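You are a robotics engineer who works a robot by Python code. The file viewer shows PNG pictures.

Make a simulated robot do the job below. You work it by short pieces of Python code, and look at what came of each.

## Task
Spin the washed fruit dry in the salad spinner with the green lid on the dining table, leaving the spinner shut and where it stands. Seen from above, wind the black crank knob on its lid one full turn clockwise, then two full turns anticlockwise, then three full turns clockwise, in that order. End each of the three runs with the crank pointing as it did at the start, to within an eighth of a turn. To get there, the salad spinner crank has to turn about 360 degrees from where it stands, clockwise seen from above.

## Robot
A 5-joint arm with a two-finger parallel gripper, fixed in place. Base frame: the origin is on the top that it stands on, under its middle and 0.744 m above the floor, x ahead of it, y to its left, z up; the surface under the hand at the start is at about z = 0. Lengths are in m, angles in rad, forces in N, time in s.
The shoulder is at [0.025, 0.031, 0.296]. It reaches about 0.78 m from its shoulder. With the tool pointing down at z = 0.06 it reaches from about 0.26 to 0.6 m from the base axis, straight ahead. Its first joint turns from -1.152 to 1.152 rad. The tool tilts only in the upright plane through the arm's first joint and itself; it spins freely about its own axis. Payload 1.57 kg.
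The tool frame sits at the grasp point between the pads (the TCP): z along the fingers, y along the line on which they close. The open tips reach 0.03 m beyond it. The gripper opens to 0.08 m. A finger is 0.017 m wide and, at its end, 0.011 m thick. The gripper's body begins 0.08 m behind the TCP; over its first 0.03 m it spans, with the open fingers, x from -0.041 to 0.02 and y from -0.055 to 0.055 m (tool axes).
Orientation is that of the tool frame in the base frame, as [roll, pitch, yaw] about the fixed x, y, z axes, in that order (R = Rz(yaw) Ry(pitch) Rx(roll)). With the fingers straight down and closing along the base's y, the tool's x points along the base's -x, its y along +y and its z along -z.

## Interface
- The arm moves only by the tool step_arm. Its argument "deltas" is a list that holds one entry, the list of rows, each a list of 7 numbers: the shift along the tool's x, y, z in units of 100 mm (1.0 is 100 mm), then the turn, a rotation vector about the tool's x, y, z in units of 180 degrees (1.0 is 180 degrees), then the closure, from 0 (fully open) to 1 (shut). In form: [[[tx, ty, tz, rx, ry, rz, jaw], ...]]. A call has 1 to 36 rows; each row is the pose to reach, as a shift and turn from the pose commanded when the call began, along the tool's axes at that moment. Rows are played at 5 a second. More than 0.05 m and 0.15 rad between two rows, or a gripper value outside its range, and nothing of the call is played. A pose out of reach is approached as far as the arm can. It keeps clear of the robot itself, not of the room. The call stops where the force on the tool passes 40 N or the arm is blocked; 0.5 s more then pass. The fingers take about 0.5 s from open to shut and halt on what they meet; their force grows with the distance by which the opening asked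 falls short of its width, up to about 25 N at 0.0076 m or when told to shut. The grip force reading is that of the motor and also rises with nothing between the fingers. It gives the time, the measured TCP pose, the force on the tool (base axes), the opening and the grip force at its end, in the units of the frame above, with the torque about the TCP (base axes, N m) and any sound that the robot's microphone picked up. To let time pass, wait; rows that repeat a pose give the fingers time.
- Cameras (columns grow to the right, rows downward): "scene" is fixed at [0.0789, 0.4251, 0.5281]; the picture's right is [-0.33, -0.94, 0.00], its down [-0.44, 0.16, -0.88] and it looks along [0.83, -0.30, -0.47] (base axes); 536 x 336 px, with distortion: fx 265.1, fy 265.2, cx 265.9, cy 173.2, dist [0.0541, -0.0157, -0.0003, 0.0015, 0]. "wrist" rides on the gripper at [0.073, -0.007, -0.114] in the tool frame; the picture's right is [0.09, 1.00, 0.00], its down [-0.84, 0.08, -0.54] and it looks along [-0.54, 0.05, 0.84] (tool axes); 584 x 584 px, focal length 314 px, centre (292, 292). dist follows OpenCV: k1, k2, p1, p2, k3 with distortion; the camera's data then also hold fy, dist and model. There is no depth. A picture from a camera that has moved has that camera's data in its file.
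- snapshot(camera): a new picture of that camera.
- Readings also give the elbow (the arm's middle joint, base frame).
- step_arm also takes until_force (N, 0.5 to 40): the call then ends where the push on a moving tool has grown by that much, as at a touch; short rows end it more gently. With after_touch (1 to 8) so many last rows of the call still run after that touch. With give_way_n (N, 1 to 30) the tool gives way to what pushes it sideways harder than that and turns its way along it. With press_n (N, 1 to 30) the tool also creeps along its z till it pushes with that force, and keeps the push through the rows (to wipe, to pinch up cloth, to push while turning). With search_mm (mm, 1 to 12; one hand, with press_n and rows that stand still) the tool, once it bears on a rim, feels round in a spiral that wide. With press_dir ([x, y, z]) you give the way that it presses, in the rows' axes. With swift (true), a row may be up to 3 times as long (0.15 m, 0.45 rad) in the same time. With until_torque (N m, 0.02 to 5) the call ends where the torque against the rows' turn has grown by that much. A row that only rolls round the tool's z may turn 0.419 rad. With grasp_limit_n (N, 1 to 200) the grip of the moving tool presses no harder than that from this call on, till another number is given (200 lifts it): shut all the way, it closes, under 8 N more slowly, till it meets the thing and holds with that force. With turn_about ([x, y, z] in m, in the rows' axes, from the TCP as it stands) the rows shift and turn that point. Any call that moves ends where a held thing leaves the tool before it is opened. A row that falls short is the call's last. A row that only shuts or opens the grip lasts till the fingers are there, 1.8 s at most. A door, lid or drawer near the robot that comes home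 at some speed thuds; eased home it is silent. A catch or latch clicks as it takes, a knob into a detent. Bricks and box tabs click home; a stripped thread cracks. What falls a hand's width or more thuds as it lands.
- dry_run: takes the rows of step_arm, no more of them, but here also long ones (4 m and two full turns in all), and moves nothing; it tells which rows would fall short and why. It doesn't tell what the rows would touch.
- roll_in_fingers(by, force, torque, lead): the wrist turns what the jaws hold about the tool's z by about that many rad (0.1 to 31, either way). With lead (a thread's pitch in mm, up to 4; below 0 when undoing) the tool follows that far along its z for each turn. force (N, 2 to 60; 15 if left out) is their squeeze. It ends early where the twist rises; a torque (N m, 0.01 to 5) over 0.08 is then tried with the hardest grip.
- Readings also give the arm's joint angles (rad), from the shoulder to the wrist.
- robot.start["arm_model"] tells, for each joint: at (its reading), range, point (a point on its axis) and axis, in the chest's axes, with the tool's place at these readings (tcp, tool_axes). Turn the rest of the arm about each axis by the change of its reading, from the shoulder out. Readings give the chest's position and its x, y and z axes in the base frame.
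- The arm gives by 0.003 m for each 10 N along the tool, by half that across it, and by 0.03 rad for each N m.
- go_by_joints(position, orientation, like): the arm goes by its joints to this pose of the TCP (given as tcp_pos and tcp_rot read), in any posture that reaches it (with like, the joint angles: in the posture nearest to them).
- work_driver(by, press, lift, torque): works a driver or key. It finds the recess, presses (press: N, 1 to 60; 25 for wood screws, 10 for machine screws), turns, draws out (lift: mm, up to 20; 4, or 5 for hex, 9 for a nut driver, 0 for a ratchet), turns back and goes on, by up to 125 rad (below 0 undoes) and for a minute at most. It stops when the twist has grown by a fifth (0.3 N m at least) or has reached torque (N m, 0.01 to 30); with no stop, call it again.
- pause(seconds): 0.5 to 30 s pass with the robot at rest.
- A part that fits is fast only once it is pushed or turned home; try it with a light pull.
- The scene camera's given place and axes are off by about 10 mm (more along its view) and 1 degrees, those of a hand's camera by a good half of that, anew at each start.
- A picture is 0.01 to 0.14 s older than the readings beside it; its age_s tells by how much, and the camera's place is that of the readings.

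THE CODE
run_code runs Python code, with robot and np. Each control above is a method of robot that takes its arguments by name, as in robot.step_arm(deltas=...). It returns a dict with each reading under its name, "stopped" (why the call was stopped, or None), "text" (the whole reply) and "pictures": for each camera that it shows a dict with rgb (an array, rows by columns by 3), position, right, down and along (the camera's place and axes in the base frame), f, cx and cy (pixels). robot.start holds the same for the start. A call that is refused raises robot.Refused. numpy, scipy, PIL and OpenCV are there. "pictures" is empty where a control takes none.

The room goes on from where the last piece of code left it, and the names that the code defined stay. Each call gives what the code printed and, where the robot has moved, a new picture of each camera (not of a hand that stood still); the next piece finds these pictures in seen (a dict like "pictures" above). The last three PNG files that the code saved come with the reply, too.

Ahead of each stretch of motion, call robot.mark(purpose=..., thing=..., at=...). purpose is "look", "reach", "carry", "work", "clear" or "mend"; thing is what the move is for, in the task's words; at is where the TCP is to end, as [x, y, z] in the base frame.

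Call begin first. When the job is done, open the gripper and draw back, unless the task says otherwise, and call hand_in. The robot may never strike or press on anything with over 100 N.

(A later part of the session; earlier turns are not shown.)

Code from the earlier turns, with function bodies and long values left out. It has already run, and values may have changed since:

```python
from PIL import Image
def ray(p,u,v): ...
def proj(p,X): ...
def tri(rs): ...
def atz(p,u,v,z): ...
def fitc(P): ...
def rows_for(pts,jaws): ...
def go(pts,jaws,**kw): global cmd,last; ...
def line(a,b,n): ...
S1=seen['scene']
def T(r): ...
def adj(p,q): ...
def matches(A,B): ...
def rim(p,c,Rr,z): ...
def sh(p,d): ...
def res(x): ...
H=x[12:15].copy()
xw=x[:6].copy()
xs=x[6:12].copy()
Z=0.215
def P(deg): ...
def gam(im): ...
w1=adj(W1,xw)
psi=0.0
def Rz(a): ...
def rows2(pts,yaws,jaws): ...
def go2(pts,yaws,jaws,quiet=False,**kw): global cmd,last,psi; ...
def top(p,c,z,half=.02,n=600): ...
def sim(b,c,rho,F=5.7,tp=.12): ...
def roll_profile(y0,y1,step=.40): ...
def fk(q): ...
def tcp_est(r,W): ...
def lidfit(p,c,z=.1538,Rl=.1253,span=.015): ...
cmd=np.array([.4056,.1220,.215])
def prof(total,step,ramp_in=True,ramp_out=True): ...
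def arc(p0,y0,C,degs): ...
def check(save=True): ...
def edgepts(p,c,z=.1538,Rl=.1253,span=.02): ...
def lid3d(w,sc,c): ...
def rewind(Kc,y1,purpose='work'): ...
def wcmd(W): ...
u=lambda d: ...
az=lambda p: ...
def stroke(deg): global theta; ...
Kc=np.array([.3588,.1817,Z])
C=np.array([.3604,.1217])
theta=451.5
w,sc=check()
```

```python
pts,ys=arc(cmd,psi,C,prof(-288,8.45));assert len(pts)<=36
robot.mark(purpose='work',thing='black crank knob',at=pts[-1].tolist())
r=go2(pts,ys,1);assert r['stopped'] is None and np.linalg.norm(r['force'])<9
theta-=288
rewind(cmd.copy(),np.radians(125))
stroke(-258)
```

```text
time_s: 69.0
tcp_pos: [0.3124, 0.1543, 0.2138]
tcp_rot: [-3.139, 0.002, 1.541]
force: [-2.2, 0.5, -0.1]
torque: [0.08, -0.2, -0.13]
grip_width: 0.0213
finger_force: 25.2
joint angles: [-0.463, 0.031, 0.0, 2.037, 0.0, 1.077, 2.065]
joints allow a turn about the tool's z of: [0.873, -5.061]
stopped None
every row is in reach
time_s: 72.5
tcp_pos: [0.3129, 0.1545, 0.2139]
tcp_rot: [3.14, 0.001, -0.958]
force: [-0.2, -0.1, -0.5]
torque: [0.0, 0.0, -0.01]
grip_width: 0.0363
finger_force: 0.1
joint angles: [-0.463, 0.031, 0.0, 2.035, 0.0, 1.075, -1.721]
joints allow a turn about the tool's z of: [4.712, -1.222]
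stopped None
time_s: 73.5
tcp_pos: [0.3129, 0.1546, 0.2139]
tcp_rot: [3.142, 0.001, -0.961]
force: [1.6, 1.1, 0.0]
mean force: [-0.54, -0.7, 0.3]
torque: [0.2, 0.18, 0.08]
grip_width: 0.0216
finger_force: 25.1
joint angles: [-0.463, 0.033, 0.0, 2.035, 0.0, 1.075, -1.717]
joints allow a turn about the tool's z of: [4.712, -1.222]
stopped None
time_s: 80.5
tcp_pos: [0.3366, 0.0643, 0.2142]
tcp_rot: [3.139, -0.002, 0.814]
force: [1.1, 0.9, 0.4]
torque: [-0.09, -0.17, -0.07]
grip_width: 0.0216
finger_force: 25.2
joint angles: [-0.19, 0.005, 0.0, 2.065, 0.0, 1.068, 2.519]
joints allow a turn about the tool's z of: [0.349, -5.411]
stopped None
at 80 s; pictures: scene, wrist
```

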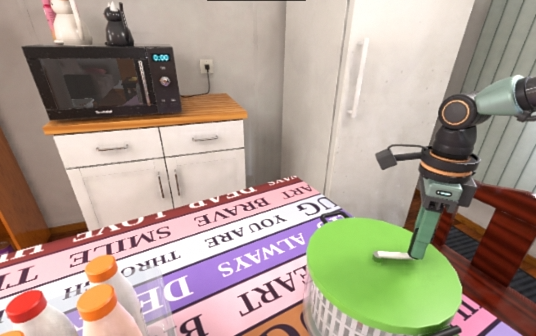

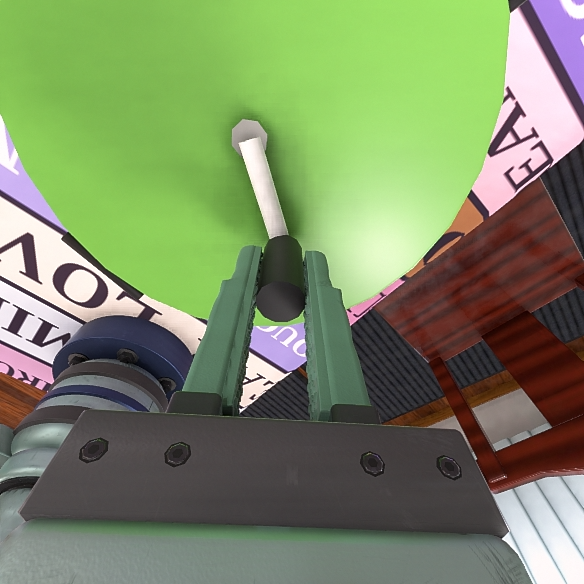

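```python
w,sc=check();print(lid3d(w,sc,C),theta)
```

```text
cmd [0.336  0.0669 0.215 ] -133.0 tcp [0.3361 0.065  0.2148]
lid by scene [0.3614 0.1203] 109  by wrist (array([0.3587, 0.1196, 0.1248]), 80)
(array([0.3597, 0.1238, 0.1555]), array([-0.5,  1.1]), 160, 178) 246.0
at 80 s; pictures: a.png
```

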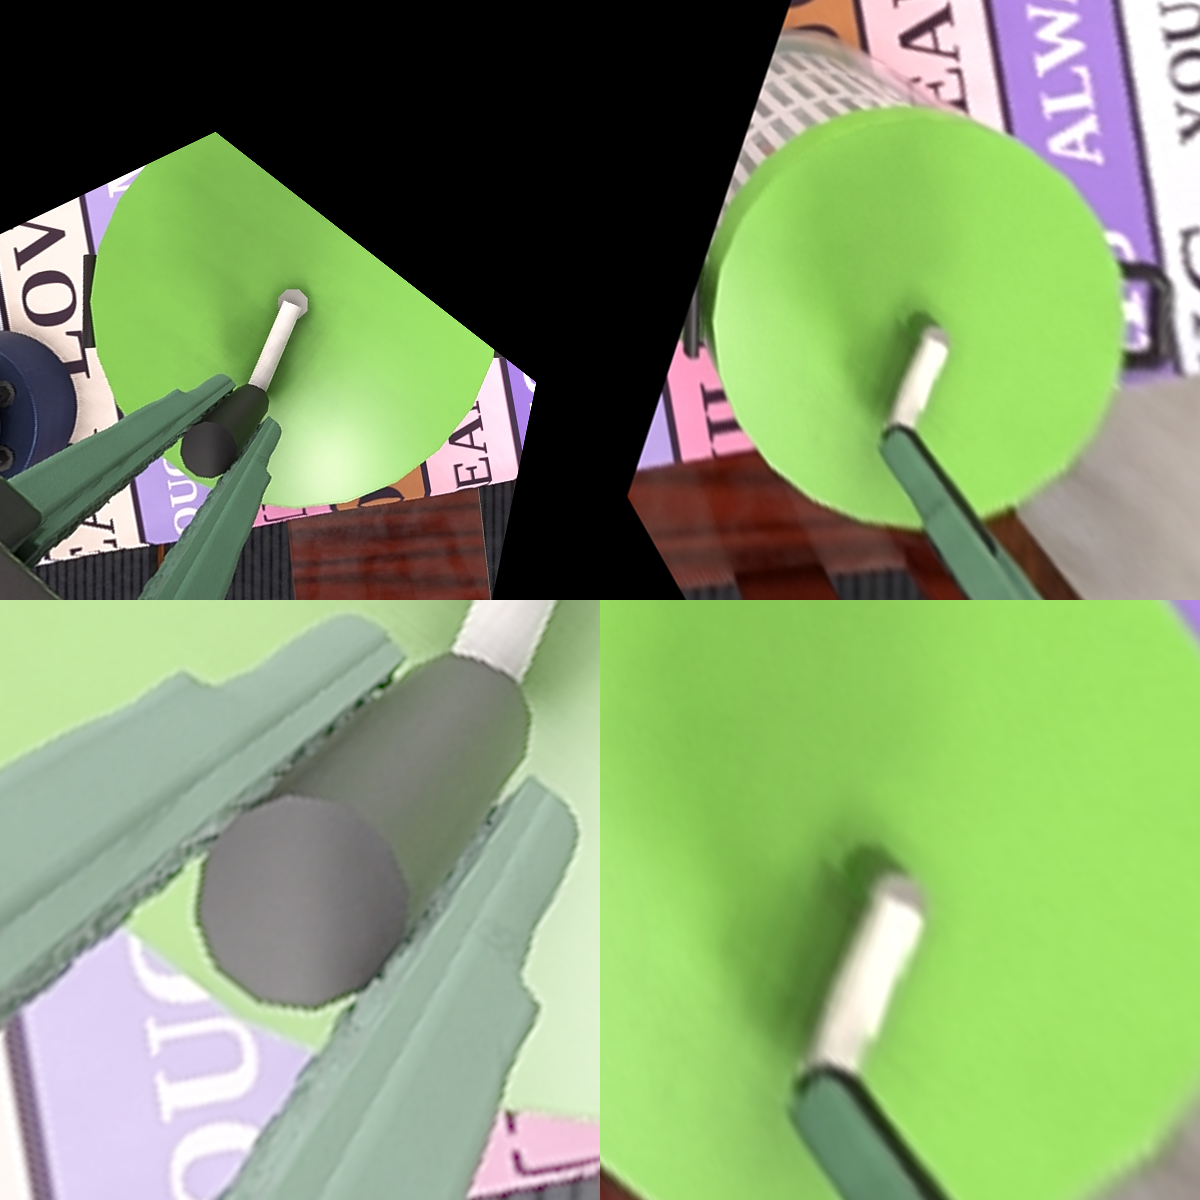

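```python
for k in range(2):
    rewind(cmd.copy(),np.radians(125))
    stroke(-258)
    assert np.linalg.norm(last['force'])<9
print(theta)
```

```text
every row is in reach
time_s: 83.9
tcp_pos: [0.336, 0.0662, 0.2139]
tcp_rot: [-3.142, 0.0, -0.957]
force: [-0.4, -0.2, -0.6]
torque: [-0.03, 0.0, 0.0]
grip_width: 0.0366
finger_force: 0.2
joint angles: [-0.194, 0.007, 0.0, 2.061, 0.0, 1.073, -1.991]
joints allow a turn about the tool's z of: [4.887, -0.873]
stopped None
time_s: 84.7
tcp_pos: [0.3365, 0.0663, 0.2139]
tcp_rot: [3.14, -0.001, -0.958]
force: [1.3, 3.1, 2.4]
mean force: [-0.3, 0.85, 0.4]
torque: [-0.03, 0.2, 0.04]
grip_width: 0.0213
finger_force: 24.7
joint angles: [-0.194, 0.009, 0.0, 2.059, 0.0, 1.075, -1.991]
joints allow a turn about the tool's z of: [4.887, -0.873]
stopped None
time_s: 91.7
tcp_pos: [0.4186, 0.1089, 0.2152]
tcp_rot: [-3.141, 0.0, 0.814]
force: [-3.9, 1.8, 0.4]
torque: [0.29, -0.13, -0.07]
grip_width: 0.0213
finger_force: 24.5
joint angles: [-0.253, 0.335, 0.0, 1.655, 0.0, 1.154, 2.58]
joints allow a turn about the tool's z of: [0.349, -5.585]
stopped None
every row is in reach
time_s: 95.3
tcp_pos: [0.4191, 0.1077, 0.2138]
tcp_rot: [3.14, 0.001, -0.957]
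force: [0.2, -0.3, 1.3]
torque: [-0.01, -0.02, -0.03]
grip_width: 0.0363
finger_force: 0.0
joint angles: [-0.253, 0.339, 0.0, 1.655, 0.0, 1.15, -1.934]
joints allow a turn about the tool's z of: [4.887, -1.047]
stopped None
time_s: 96.0
tcp_pos: [0.42, 0.1091, 0.2145]
tcp_rot: [3.139, 0.0, -0.964]
force: [0.6, 0.3, 0.5]
mean force: [0.65, 0.09, 0.15]
torque: [0.17, -0.19, -0.02]
grip_width: 0.0216
finger_force: 25.3
joint angles: [-0.253, 0.337, 0.0, 1.653, 0.0, 1.152, -1.927]
joints allow a turn about the tool's z of: [4.887, -1.047]
stopped None
time_s: 103.2
tcp_pos: [0.3615, 0.1803, 0.2151]
tcp_rot: [-3.139, 0.003, 0.815]
force: [1.4, 1.2, 0.4]
torque: [-0.02, 0.23, -0.01]
grip_width: 0.0216
finger_force: 24.9
joint angles: [-0.464, 0.23, 0.0, 1.796, 0.0, 1.119, 2.791]
joints allow a turn about the tool's z of: [0.175, -5.76]
stopped None
-270.0
at 103 s; pictures: scene, wrist
```

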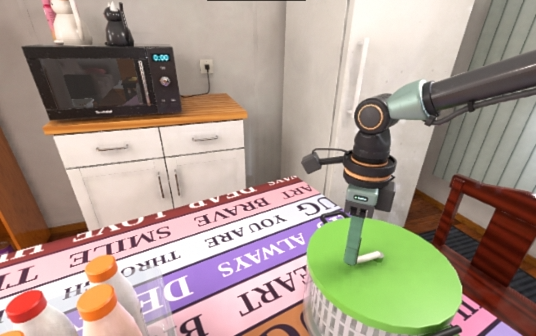

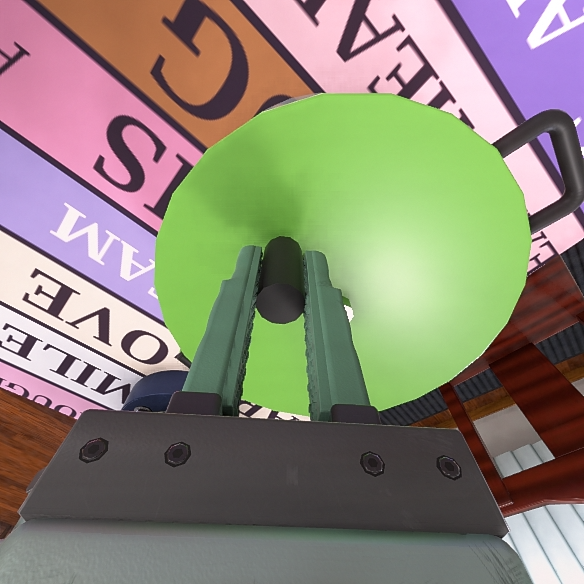

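```python
w,sc=check();print(lid3d(w,sc,C),theta)
```

```text
cmd [0.3604 0.1817 0.215 ] -133.0 tcp [0.3602 0.1807 0.2153]
lid by scene [0.3612 0.1201] 109  by wrist (array([0.3588, 0.1193, 0.125 ]), 149)
(array([0.3597, 0.1194, 0.1555]), array([-0.1, -1.1]), 191, 241) -270.0
at 103 s; pictures: a.png
```

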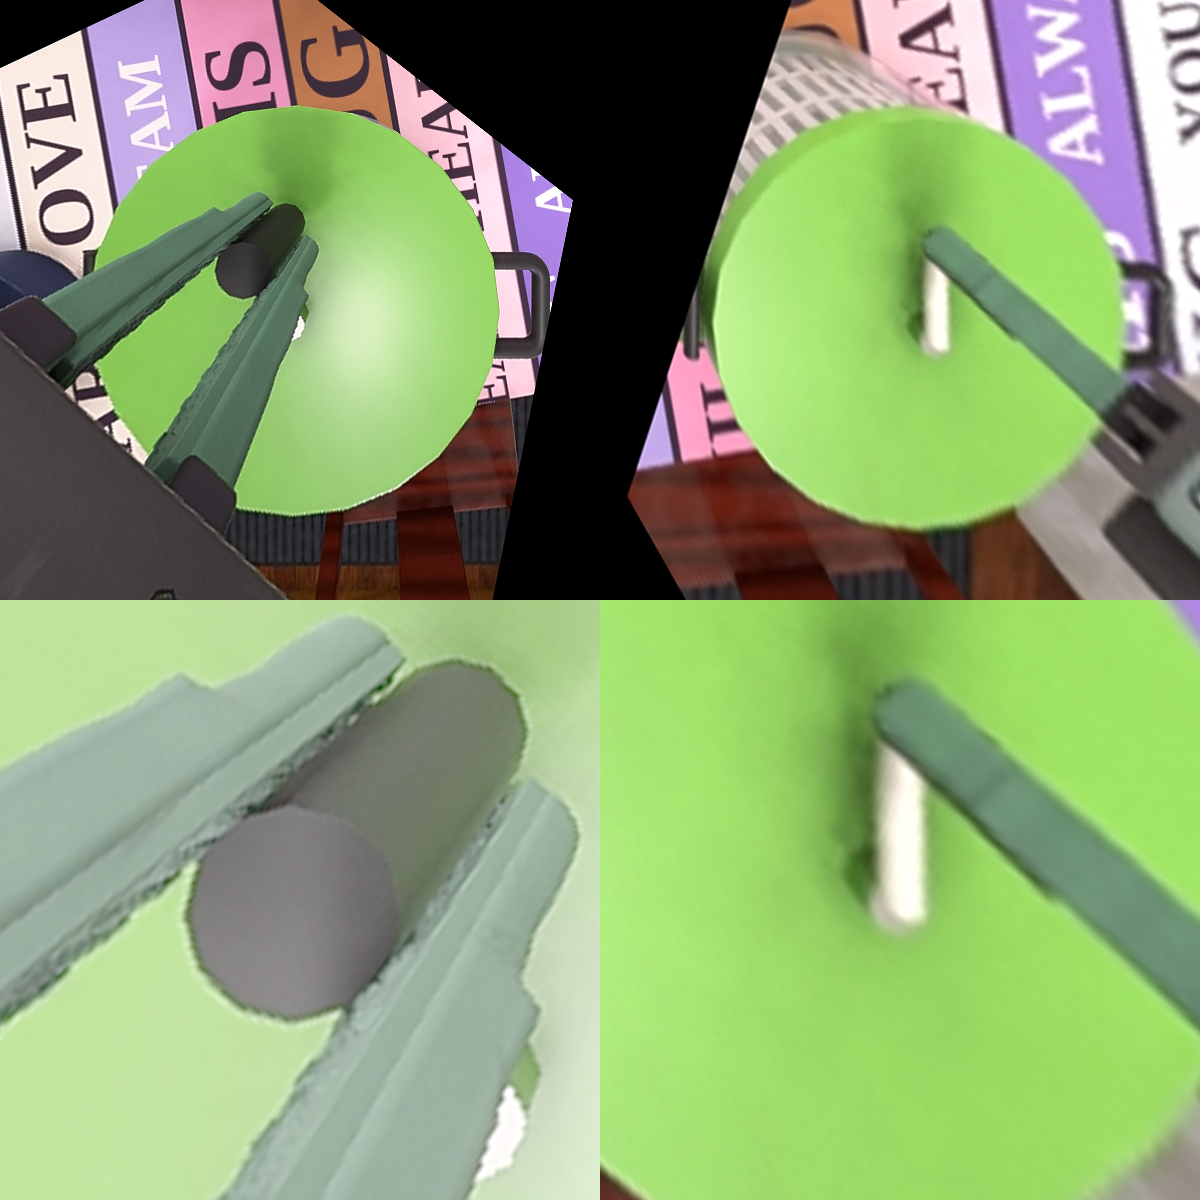

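```python
tgt=cmd+[0,0,.125]
robot.mark(purpose='clear',thing='black crank knob',at=tgt.tolist())
r=go2([cmd.copy()]+line(cmd,tgt,7),psi,[.45,.3,.15,0,0,0,0,0])
```

```text
time_s: 105.9
tcp_pos: [0.3611, 0.1794, 0.3388]
tcp_rot: [3.141, 0.004, 0.823]
force: [0.3, -1.0, -0.5]
torque: [0.01, -0.04, 0.03]
grip_width: 0.0802
finger_force: 0.0
joint angles: [-0.463, 0.141, 0.0, 1.487, 0.0, 1.517, 2.78]
joints allow a turn about the tool's z of: [0.175, -5.76]
stopped None
at 106 s; pictures: scene, wrist
```

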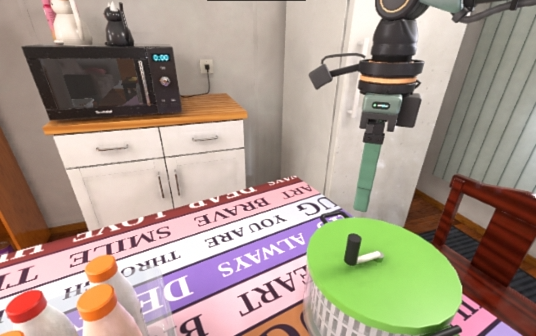

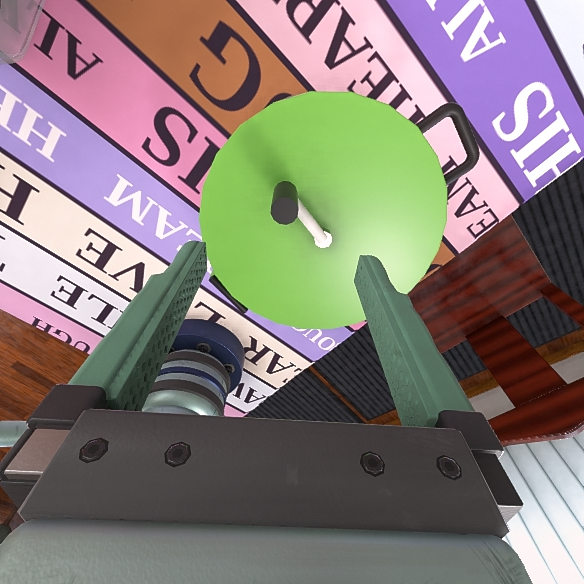

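```python
w=adj(seen['wrist'],xw);sc=adj(seen['scene'],xs)
print(lidfit(adj(S1,xs),H),lidfit(sc,np.r_[C,0]),lid3d(w,sc,C))
Image.fromarray(np.hstack([top(w1,H,.147,.19,700),top(w,H,.147,.19,700)])).save('a.png')
```

```text
(array([0.3518, 0.1216, 0.1262]), 111) (array([0.3617, 0.1221, 0.126 ]), 117) (array([0.3573, 0.1212, 0.1565]), array([-1.2, -1.1]), 235, 267)
at 106 s; pictures: a.png
```

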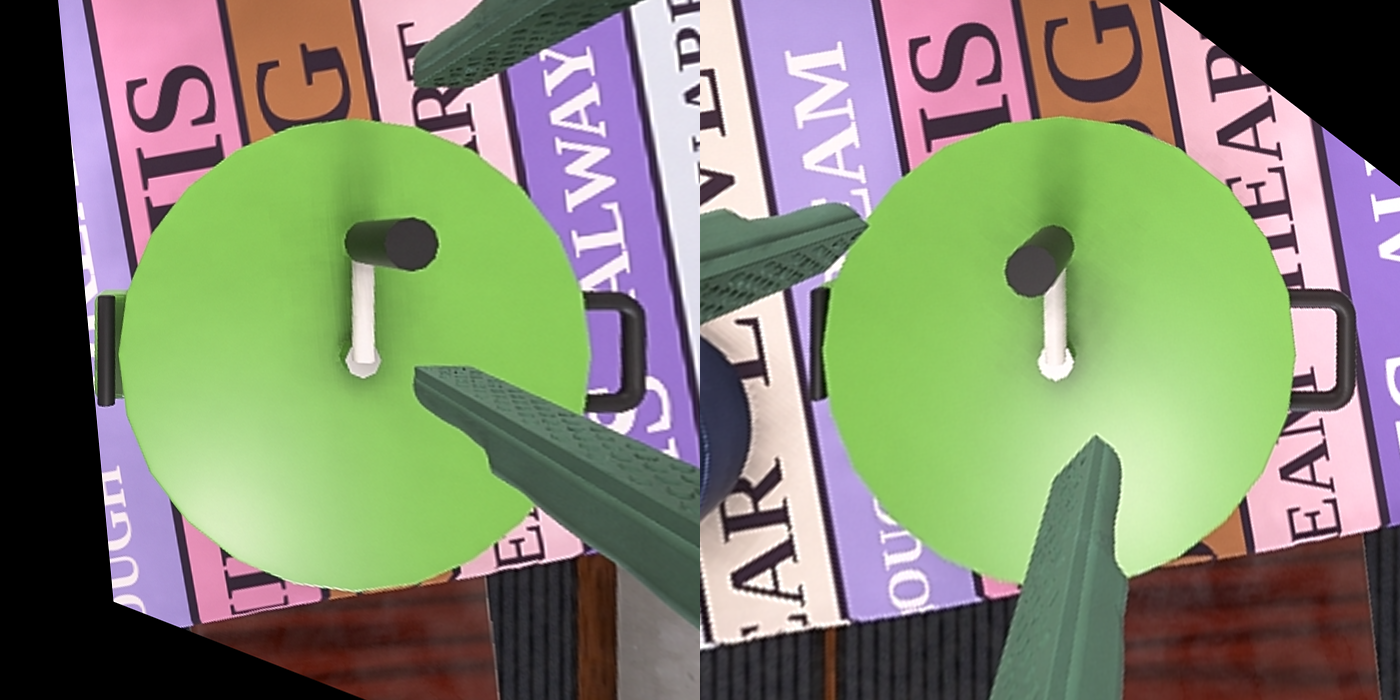

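Request:
hand_in()

```text
Handed in.
```

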